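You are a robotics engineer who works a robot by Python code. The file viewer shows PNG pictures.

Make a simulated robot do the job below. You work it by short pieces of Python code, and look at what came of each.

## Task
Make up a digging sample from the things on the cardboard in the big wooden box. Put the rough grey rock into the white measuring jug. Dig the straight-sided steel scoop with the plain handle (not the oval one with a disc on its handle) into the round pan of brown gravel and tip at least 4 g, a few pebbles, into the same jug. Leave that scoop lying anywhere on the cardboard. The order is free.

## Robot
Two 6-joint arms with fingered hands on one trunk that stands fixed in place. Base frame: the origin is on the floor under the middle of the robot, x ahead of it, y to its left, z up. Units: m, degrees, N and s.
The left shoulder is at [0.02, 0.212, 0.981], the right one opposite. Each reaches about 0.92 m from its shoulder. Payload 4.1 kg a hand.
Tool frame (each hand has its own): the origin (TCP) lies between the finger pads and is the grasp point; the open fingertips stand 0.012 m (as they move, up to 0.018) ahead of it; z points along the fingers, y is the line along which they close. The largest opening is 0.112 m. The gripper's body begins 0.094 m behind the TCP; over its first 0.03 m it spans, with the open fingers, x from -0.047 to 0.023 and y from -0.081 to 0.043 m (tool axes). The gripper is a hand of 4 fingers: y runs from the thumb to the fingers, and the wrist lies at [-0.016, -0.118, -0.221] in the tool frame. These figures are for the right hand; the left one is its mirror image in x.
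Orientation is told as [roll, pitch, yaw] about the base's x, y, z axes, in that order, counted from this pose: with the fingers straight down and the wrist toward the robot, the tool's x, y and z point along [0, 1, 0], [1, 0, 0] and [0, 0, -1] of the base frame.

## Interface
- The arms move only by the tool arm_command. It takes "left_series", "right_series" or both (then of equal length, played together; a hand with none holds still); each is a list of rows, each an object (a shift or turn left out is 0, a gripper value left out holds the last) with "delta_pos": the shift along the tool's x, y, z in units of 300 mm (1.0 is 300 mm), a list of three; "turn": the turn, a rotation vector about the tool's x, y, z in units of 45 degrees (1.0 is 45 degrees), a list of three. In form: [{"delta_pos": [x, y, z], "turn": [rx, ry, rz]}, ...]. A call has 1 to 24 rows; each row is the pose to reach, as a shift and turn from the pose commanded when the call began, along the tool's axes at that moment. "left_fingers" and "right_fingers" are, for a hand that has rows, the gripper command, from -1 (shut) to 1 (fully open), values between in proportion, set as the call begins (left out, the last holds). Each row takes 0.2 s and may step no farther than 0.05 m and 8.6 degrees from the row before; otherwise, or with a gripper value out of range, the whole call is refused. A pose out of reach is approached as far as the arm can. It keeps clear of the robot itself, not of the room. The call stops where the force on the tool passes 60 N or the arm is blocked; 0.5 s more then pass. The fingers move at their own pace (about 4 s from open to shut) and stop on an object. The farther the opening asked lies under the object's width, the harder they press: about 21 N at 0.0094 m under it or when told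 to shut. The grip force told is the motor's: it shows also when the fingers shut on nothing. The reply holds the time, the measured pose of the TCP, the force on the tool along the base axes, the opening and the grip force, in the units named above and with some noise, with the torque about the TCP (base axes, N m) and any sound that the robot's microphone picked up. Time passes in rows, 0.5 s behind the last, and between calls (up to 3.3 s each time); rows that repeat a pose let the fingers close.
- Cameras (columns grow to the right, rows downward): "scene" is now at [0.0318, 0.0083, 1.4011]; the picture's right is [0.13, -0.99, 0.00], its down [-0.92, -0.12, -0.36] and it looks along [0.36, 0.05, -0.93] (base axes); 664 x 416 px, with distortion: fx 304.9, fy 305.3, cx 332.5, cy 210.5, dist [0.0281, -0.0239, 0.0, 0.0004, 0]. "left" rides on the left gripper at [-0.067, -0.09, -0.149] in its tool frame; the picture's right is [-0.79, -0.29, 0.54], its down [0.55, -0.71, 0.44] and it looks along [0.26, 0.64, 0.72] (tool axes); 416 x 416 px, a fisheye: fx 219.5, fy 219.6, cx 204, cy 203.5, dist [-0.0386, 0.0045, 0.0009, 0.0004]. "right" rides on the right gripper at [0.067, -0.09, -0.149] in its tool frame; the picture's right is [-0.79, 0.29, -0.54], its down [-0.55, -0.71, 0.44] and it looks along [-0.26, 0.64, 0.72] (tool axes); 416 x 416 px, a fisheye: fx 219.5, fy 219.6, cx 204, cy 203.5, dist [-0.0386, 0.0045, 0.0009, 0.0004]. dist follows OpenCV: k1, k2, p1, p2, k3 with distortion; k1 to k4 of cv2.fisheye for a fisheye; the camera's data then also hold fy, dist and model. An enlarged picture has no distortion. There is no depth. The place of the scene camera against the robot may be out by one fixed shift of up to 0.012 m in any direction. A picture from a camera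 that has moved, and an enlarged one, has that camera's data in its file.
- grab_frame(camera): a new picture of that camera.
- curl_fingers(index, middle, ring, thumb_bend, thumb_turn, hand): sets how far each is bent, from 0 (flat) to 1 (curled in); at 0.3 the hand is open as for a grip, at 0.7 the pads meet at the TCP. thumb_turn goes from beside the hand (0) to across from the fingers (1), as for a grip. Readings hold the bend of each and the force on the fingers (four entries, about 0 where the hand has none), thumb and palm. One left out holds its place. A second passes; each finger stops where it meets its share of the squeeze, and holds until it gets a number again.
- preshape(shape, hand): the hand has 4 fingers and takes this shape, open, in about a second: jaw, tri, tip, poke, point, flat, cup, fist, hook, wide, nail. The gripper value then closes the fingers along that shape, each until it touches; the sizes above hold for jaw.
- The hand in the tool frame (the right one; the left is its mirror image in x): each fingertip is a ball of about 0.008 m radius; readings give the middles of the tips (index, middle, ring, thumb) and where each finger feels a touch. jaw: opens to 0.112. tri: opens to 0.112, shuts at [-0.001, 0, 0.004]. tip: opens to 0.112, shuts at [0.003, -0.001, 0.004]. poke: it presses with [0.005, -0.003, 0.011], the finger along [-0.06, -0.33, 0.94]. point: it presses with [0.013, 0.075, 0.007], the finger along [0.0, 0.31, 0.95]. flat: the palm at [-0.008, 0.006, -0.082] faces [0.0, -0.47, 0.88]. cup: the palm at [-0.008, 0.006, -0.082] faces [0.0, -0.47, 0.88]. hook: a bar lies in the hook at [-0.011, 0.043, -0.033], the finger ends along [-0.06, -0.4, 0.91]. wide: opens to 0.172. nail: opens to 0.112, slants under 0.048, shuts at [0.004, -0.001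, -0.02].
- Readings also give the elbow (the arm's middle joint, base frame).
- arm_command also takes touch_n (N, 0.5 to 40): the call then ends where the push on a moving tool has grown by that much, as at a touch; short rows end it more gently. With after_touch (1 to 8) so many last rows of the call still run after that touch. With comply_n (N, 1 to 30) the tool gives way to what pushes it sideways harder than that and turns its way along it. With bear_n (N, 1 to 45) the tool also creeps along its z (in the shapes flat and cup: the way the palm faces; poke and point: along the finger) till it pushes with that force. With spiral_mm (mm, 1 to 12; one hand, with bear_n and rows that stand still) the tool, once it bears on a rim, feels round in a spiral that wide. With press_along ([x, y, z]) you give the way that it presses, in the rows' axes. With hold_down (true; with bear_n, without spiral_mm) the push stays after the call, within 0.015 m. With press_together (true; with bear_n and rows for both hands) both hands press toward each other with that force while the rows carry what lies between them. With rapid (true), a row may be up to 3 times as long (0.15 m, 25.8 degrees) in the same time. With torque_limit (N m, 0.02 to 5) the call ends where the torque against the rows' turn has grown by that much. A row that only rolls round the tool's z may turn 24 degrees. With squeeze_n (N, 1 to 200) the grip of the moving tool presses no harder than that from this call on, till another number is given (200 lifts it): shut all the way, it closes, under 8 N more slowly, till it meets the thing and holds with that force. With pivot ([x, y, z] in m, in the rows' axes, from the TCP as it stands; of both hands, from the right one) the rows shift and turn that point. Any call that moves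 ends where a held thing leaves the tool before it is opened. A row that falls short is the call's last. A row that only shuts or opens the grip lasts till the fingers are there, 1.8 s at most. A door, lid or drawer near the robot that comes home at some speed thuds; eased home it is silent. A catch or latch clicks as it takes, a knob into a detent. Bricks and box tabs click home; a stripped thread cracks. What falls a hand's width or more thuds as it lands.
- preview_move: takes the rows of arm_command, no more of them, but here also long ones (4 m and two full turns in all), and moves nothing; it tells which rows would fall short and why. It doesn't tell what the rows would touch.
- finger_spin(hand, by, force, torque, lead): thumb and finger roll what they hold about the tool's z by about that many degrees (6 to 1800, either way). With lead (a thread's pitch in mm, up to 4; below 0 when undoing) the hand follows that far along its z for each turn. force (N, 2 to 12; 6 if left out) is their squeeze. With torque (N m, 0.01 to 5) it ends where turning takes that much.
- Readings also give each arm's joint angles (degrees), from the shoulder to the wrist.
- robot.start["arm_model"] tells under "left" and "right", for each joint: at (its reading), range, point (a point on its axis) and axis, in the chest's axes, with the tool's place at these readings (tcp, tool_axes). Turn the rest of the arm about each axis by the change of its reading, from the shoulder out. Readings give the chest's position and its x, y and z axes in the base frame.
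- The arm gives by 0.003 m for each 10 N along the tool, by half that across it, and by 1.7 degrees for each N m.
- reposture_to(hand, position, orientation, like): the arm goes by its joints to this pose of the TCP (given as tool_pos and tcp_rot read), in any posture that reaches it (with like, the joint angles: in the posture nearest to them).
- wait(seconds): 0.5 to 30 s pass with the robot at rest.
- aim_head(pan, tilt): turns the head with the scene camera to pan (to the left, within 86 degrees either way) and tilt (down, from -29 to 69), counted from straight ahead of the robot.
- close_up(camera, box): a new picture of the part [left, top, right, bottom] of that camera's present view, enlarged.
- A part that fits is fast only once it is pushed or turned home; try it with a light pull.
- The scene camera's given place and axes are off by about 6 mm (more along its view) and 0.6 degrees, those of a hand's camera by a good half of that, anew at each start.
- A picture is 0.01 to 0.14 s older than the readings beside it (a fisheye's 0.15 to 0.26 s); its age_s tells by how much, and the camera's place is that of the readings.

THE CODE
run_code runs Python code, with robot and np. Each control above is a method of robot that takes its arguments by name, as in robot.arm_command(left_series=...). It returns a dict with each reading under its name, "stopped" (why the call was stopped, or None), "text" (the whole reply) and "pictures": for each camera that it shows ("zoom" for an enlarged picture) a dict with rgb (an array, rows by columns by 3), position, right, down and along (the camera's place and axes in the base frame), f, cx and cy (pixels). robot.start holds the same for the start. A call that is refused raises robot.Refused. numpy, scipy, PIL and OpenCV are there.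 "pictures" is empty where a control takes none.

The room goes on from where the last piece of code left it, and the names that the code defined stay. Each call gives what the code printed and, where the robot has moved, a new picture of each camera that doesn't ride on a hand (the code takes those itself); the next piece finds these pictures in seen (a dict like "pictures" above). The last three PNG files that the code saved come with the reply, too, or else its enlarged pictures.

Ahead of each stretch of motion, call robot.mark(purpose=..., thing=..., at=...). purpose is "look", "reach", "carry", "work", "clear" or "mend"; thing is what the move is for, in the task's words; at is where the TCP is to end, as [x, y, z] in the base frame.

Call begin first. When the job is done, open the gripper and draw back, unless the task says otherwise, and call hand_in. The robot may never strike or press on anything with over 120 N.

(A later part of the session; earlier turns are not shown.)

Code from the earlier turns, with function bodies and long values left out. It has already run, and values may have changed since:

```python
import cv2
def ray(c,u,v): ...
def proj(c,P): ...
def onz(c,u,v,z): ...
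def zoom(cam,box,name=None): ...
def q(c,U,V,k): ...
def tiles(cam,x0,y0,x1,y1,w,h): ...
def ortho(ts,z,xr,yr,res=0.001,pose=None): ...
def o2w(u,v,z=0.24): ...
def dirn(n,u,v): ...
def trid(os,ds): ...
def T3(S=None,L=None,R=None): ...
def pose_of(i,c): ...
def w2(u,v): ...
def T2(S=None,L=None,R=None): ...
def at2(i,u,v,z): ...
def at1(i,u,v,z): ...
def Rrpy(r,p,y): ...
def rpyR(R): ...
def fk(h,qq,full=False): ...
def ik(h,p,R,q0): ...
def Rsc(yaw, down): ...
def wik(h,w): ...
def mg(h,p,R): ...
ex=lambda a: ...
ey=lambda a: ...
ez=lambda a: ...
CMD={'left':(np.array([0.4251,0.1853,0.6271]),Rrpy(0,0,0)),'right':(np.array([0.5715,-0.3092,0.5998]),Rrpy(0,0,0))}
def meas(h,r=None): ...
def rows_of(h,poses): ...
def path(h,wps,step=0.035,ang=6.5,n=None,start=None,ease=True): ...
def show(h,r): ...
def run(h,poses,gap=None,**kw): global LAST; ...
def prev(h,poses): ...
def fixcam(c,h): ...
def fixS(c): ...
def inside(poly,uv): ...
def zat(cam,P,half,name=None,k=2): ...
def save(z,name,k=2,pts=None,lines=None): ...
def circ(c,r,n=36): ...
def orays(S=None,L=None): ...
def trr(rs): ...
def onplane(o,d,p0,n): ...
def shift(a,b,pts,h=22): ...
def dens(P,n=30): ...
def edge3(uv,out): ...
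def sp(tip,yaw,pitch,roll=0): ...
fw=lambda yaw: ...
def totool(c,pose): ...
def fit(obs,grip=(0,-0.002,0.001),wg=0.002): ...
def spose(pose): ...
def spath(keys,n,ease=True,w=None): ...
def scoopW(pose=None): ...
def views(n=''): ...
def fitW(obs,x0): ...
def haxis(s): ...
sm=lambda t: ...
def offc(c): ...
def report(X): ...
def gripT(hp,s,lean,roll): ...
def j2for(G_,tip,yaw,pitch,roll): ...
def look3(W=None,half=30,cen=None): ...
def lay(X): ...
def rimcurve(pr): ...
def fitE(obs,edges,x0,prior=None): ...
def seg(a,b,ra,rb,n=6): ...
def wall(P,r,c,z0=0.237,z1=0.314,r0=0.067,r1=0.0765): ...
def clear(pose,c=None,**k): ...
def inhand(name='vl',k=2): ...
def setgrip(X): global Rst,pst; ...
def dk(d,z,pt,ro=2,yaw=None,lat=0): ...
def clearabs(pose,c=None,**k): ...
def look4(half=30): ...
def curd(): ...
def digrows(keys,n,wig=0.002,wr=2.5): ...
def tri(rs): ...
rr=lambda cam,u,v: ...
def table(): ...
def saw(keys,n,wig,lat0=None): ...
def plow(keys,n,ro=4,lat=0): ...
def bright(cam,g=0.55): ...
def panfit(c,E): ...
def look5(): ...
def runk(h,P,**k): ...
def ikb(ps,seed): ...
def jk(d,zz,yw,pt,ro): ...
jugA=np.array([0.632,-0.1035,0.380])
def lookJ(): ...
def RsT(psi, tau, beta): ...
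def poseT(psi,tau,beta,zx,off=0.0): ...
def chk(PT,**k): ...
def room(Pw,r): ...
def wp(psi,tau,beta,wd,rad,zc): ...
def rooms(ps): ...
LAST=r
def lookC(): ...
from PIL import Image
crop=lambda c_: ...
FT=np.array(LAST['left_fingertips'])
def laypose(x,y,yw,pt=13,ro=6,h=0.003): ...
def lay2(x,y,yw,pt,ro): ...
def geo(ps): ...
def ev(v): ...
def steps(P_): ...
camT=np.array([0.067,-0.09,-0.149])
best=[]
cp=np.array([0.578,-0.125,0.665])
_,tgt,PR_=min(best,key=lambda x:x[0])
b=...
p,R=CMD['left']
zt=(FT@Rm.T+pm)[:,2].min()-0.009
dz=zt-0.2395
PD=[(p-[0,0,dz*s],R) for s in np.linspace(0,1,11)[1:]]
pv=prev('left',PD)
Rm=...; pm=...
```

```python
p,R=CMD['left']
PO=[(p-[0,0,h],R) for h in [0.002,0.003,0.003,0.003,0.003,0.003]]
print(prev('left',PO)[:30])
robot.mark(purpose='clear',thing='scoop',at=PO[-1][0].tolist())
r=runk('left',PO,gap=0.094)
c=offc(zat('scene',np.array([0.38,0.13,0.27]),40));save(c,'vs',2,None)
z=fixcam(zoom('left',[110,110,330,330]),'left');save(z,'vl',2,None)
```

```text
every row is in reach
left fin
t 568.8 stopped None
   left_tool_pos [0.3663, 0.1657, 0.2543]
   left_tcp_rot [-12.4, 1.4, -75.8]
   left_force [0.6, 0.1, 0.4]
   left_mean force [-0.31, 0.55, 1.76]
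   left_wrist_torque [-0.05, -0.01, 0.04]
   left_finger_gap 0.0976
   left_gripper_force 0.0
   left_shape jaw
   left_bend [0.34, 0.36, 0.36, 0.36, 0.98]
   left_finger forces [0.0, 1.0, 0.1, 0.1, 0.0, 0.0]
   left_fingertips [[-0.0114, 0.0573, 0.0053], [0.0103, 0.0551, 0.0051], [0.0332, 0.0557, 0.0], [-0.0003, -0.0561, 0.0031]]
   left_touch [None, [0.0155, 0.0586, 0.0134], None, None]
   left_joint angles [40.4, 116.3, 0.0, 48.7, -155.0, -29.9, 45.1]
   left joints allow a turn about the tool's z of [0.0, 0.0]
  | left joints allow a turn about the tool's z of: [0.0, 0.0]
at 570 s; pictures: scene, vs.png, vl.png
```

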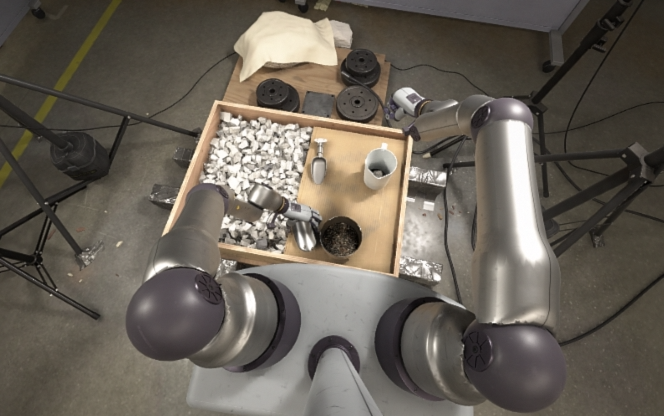

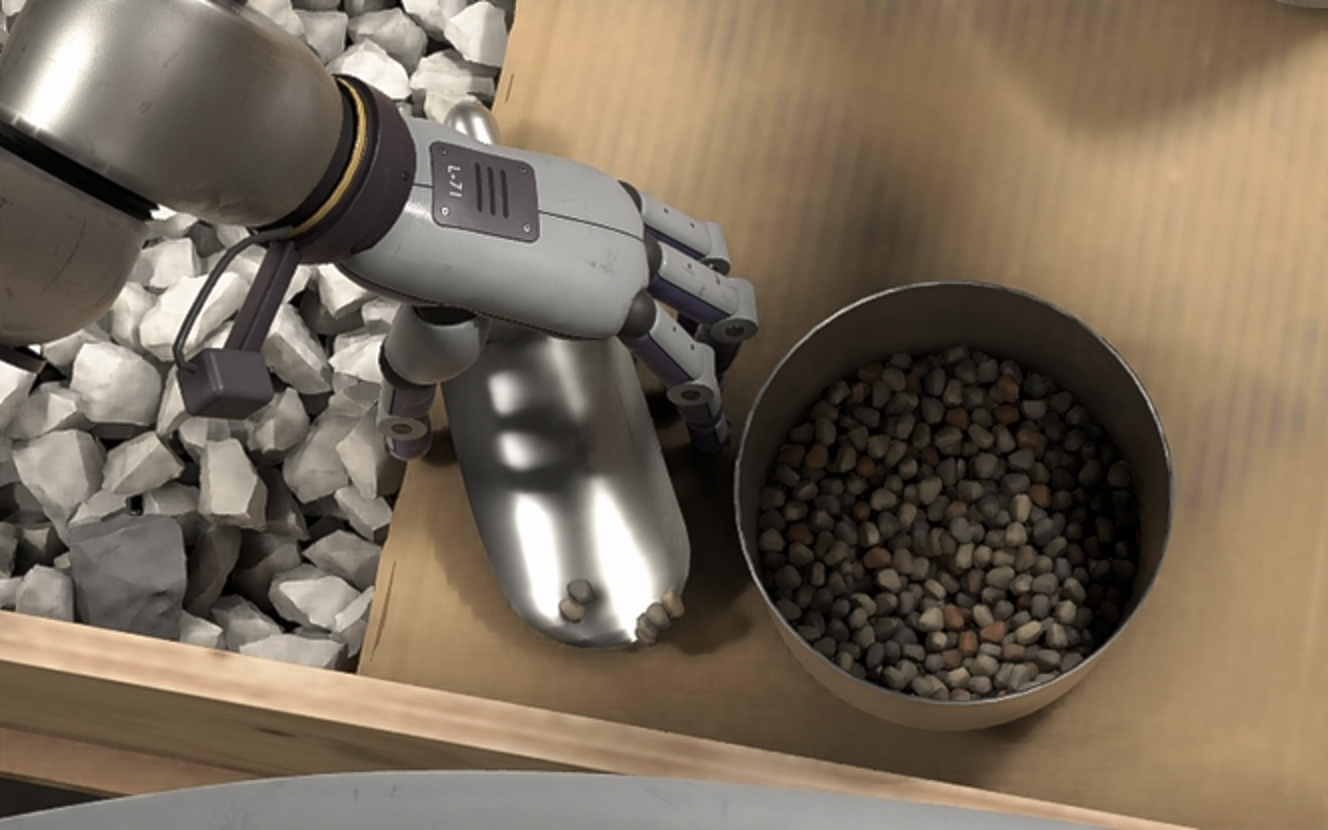

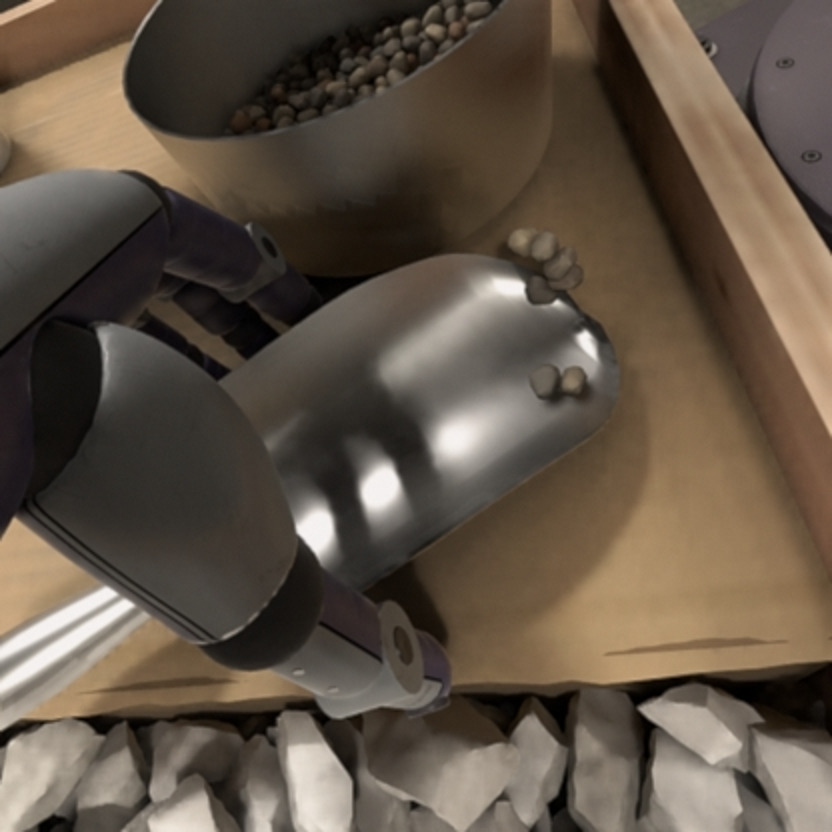

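```python
for n,e,h in [('handle end',(468,112),0.261),('tip',(615,646),0.243),('edge',(495,105),0.236),('edge2',(405,470),0.236)]:
    o,d=rr(c,*e);print(n,(o+d*(h-o[2])/d[2]).round(3))
edges=[rr(z,*e) for e in [(230,370),(300,322),(370,281),(450,255),(510,265),(600,330),(619,380),(595,432),(520,478),(440,537),(380,580)]]
edges+=[rr(c,*e) for e in [(443,395),(465,490),(495,575),(525,620),(570,643),(620,646),(686,580),(687,535),(660,445),(630,365)]]
obs=[('ball',rr(c,470,118),.002)]
X=fitE(obs,edges,np.r_[0.29,0.135,0.236,-65,0,0]);report(X)
z=fixcam(zoom('left',[40,180,240,380]),'left');save(z,'vl',2,None)
b=zat('right',np.array([0.42,0.18,0.25]),50);save(b,'vr',2,None)
```

```text
handle end [0.482 0.218 0.261]
tip [0.285 0.13  0.243]
edge [0.496 0.213 0.236]
edge2 [0.343 0.22  0.236]
[  0.2851   0.1256   0.2425 -65.48    -0.4549  -6.578 ] rms 0.7223937138515786 1.642058560272079
BL [0.3879 0.2151 0.2706] tool [ 0.029 -0.043 -0.022]
BR [0.4172 0.1522 0.2787] tool [ 0.0396  0.025  -0.0344]
tip [0.2851 0.1256 0.2425] tool [-0.084   0.0192  0.0301]
grip [0.4271 0.1939 0.2635] tool [ 0.0624 -0.0127 -0.0229]
ball [0.4737 0.216  0.2668] tool [ 0.1112 -0.0227 -0.0366]
dent [0.2869 0.1265 0.2435] tool [-0.0823  0.0187  0.0287]
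[[ 0.9635  0.145   0.2251]
 [-0.1789  0.9741  0.1384]
 [-0.1992 -0.1736  0.9645]]
Traceback (most recent call last):
  File "code143", line 8, in <module>
    b=zat('right',np.array([0.42,0.18,0.25]),50);save(b,'vr',2,None)
  File "code17", line 12, in zat
    z=zoom(cam,[int(max(0,u-hx)),int(max(0,v-half)),int(min(W,u+hx)),int(min(H,v+half))])
  File "code2", line 33, in zoom
    z=robot.close_up(camera=cam,box=box)['pictures']['zoom']
      ~~~~~~~~~~~~~~^^^^^^^^^^^^^^^^^^^^
Refused: -10 is not a number from 0 to 416
at 574 s; pictures: vl.png
```

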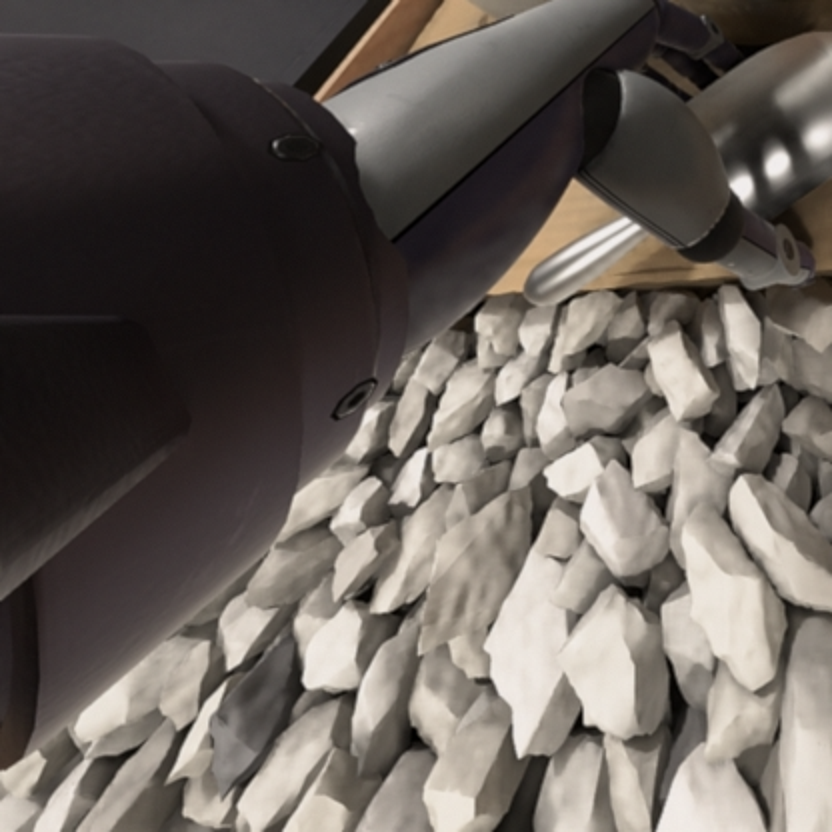

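```python
p,R=CMD['left']
PLf=path('left',[(p+[0,0,0.08],R),(p+[-0.02,0.06,0.21],Rrpy(0,0,-68))],n=11)
PRf=path('right',[(np.array([0.55,-0.29,0.53]),Rrpy(0,-10,42))],n=11)
for h,P_ in (('left',PLf),('right',PRf)):
    qq=LAST[h+'_joint angles'];Q=[np.r_[qq,0]]
    for p_ in P_: qq,e=ik(h,*p_,qq);Q.append(np.r_[qq,e])
    Q=np.array(Q);print(h,abs(Q[:,5]).min(),Q[:,7].max(),abs(np.diff(Q[:,:7],axis=0)).max(0),prev(h,P_)[:22])
print([round(float(geo(p_)[0]),3) for p_ in PLf])
if all(prev(h,P_).startswith('every') for h,P_ in (('left',PLf),('right',PRf))):
    robot.mark(purpose='clear',thing='scoop and jug',at=PLf[-1][0].tolist())
    r=robot.arm_command(left_series=rows_of('left',PLf),right_series=rows_of('right',PRf));LAST=r
    print(r['stopped'],r['left_tool_pos'],r['right_tool_pos'],r['text'].split('\n')[-1])
    if not r['stopped']:
        CMD['left'],CMD['right']=PLf[-1],PRf[-1]
        r=robot.preshape(shape='jaw',hand='right');LAST=r;print(r['right_shape'],r['right_finger_gap'],r['left_finger_gap'])
c=offc(fixS(zoom('scene',[265,115,435,280])));save(c,'vs',2,None)
c2=offc(zat('scene',np.array([0.37,0.1,0.25]),38));save(c2,'vj',2,None)
```

```text
left 15.1 0.0 [ 2.8  5.6  0.  11.4 19.8  4.7 17.5] every row is in reach

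right 22.4 0.0 [3.1 2.6 0.  5.4 3.1 1.9 3. ] every row is in reach

[0.013, 0.013, 0.014, 0.016, 0.031, 0.054, 0.079, 0.102, 0.125, 0.14, 0.145]
None [0.3489, 0.2258, 0.4638] [0.5498, -0.2911, 0.5299] head pan, tilt: [7.7, 68.8]
jaw 0.0985 0.0952
at 583 s; pictures: scene, vs.png, vj.png
```

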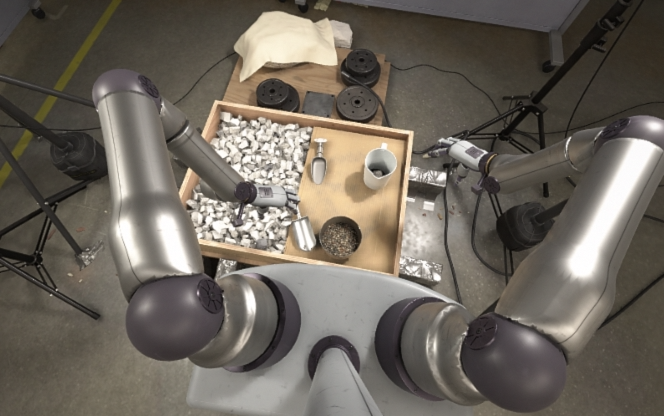

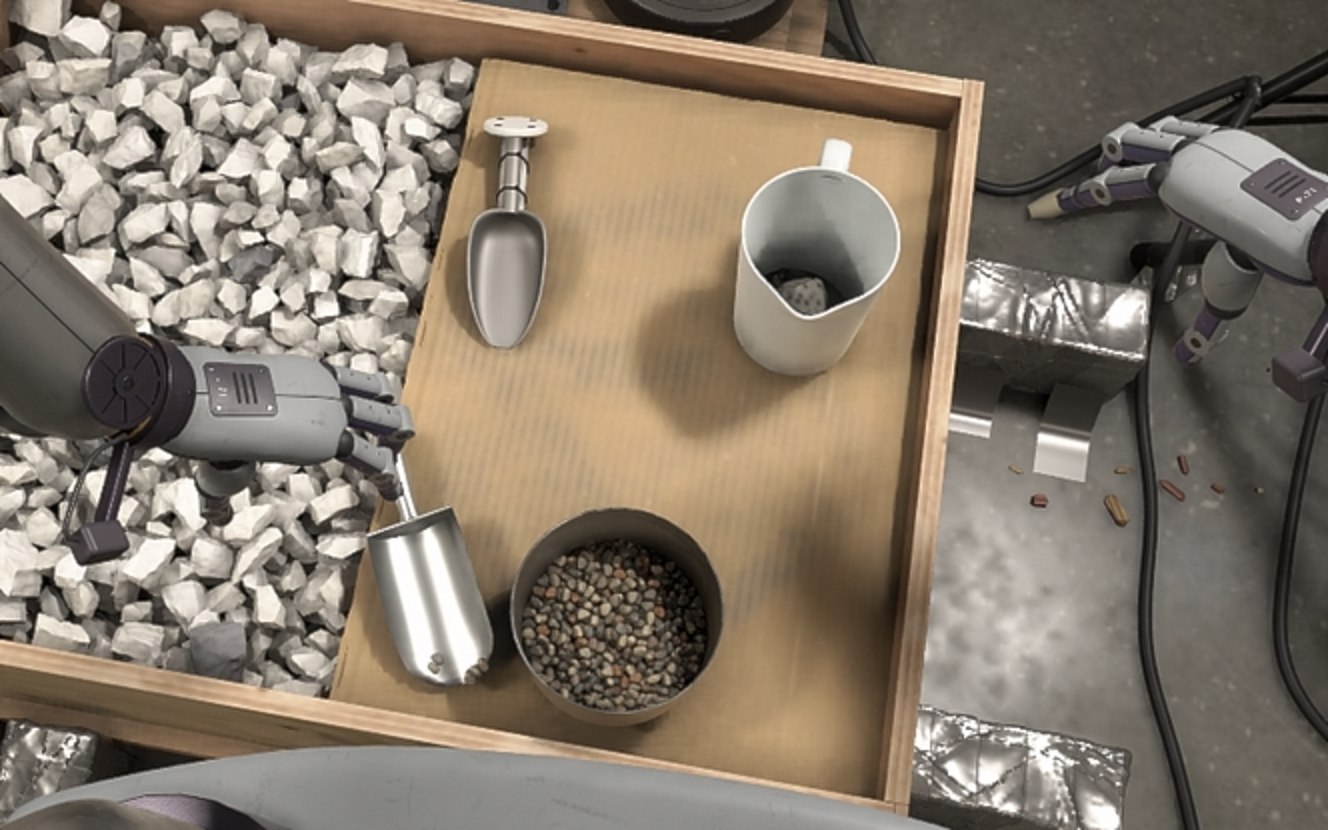

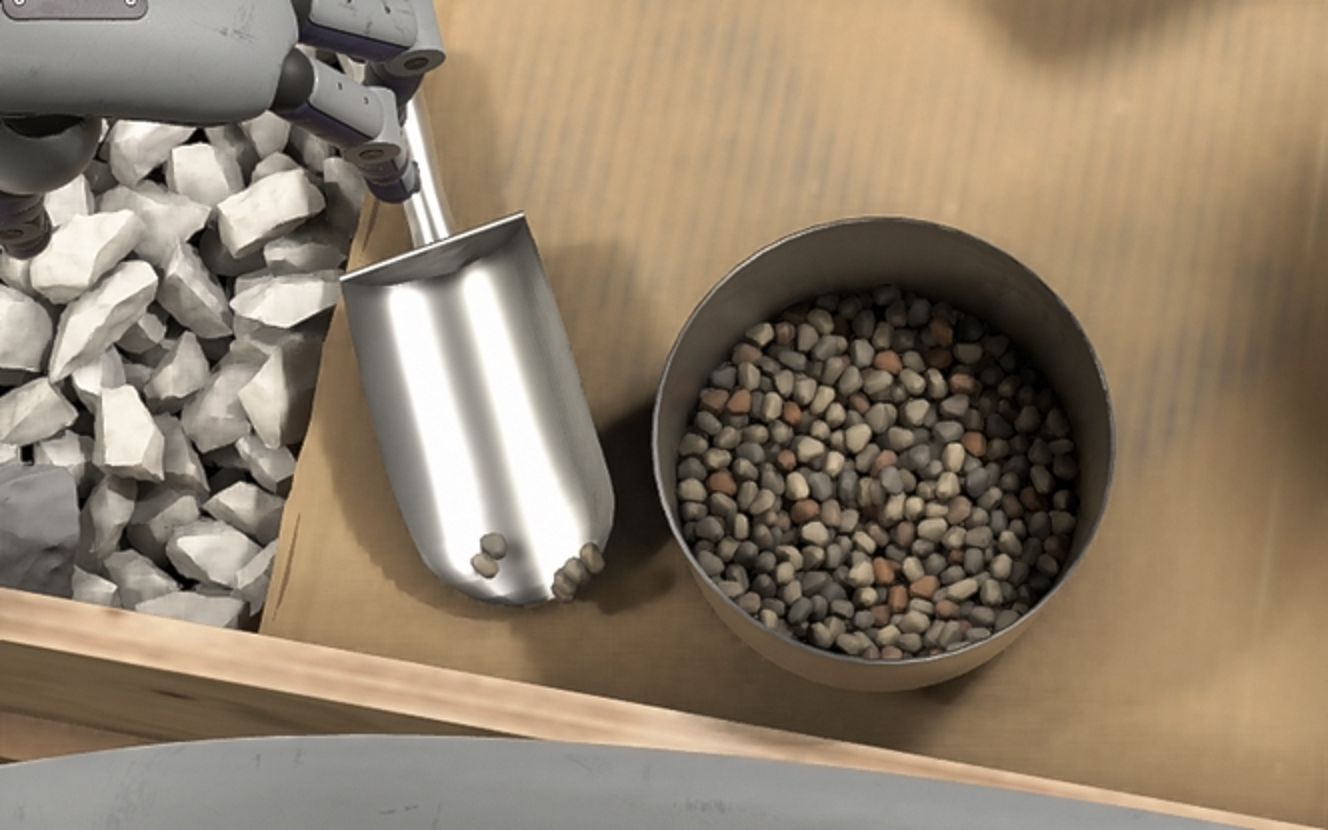

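```python
c3=offc(zat('scene',np.array([0.37,0.1,0.25]),38))
g=lambda x:np.asarray(x['rgb']).astype(np.float32).mean(2)[90:320,160:320]
print('shift',cv2.phaseCorrelate(g(c2),g(c3)))
now=robot.grab_frame(camera='scene')['pictures']['scene'];st=robot.start['pictures']['scene']
def top(cam):
    xs,ys=np.meshgrid(np.linspace(0.9,0.22,680),np.linspace(0.3,-0.25,550),indexing='ij');Pw=np.c_[xs.ravel(),ys.ravel(),np.full(xs.size,0.24)]-np.array(cam['position'])
    A=np.array([cam['right'],cam['down'],cam['along']]);Xc=Pw@A.T;x,y=Xc[:,0]/Xc[:,2],Xc[:,1]/Xc[:,2];r2=x*x+y*y;k=1+0.0281*r2-0.0239*r2*r2
    return cv2.remap(np.asarray(cam['rgb'],dtype=np.uint8),(cam['cx']+cam['f']*x*k).reshape(xs.shape).astype(np.float32),(cam['cy']+cam['f']*y*k).reshape(xs.shape).astype(np.float32),cv2.INTER_CUBIC)
Image.fromarray(np.hstack([top(st),top(now)])).save('cmp.png')
```

```text
shift ((0.0025918399215782983, 0.005803675487072724), 0.990731812864542)
at 586 s; pictures: cmp.png
```

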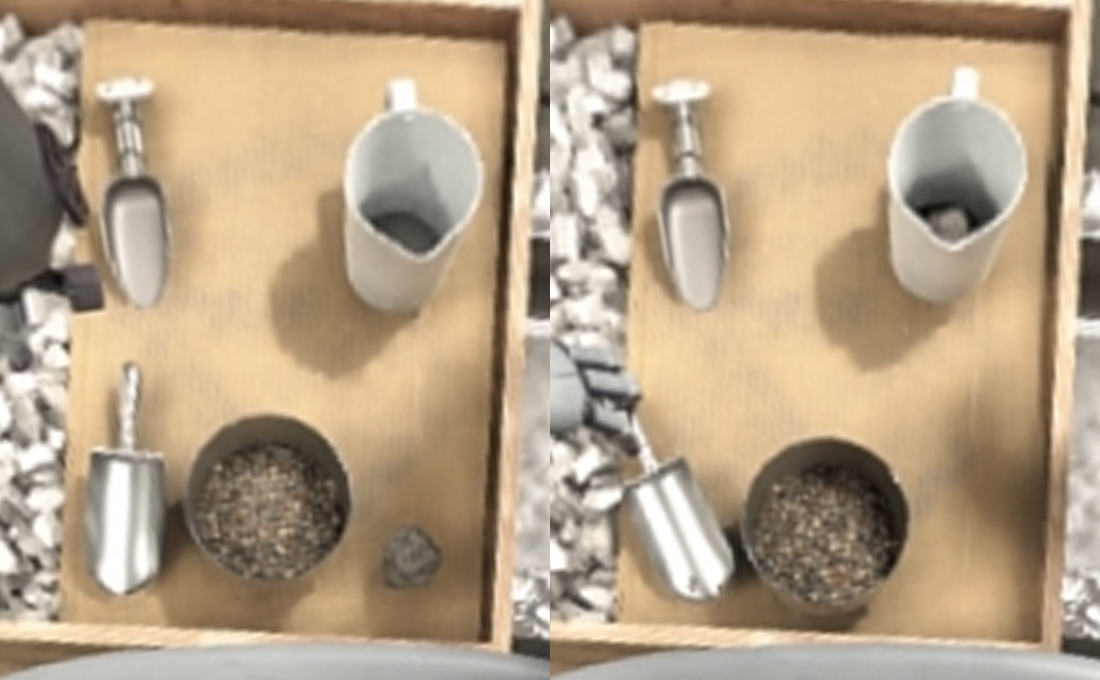

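Request:
hand_in()

```text
Handed in.
```

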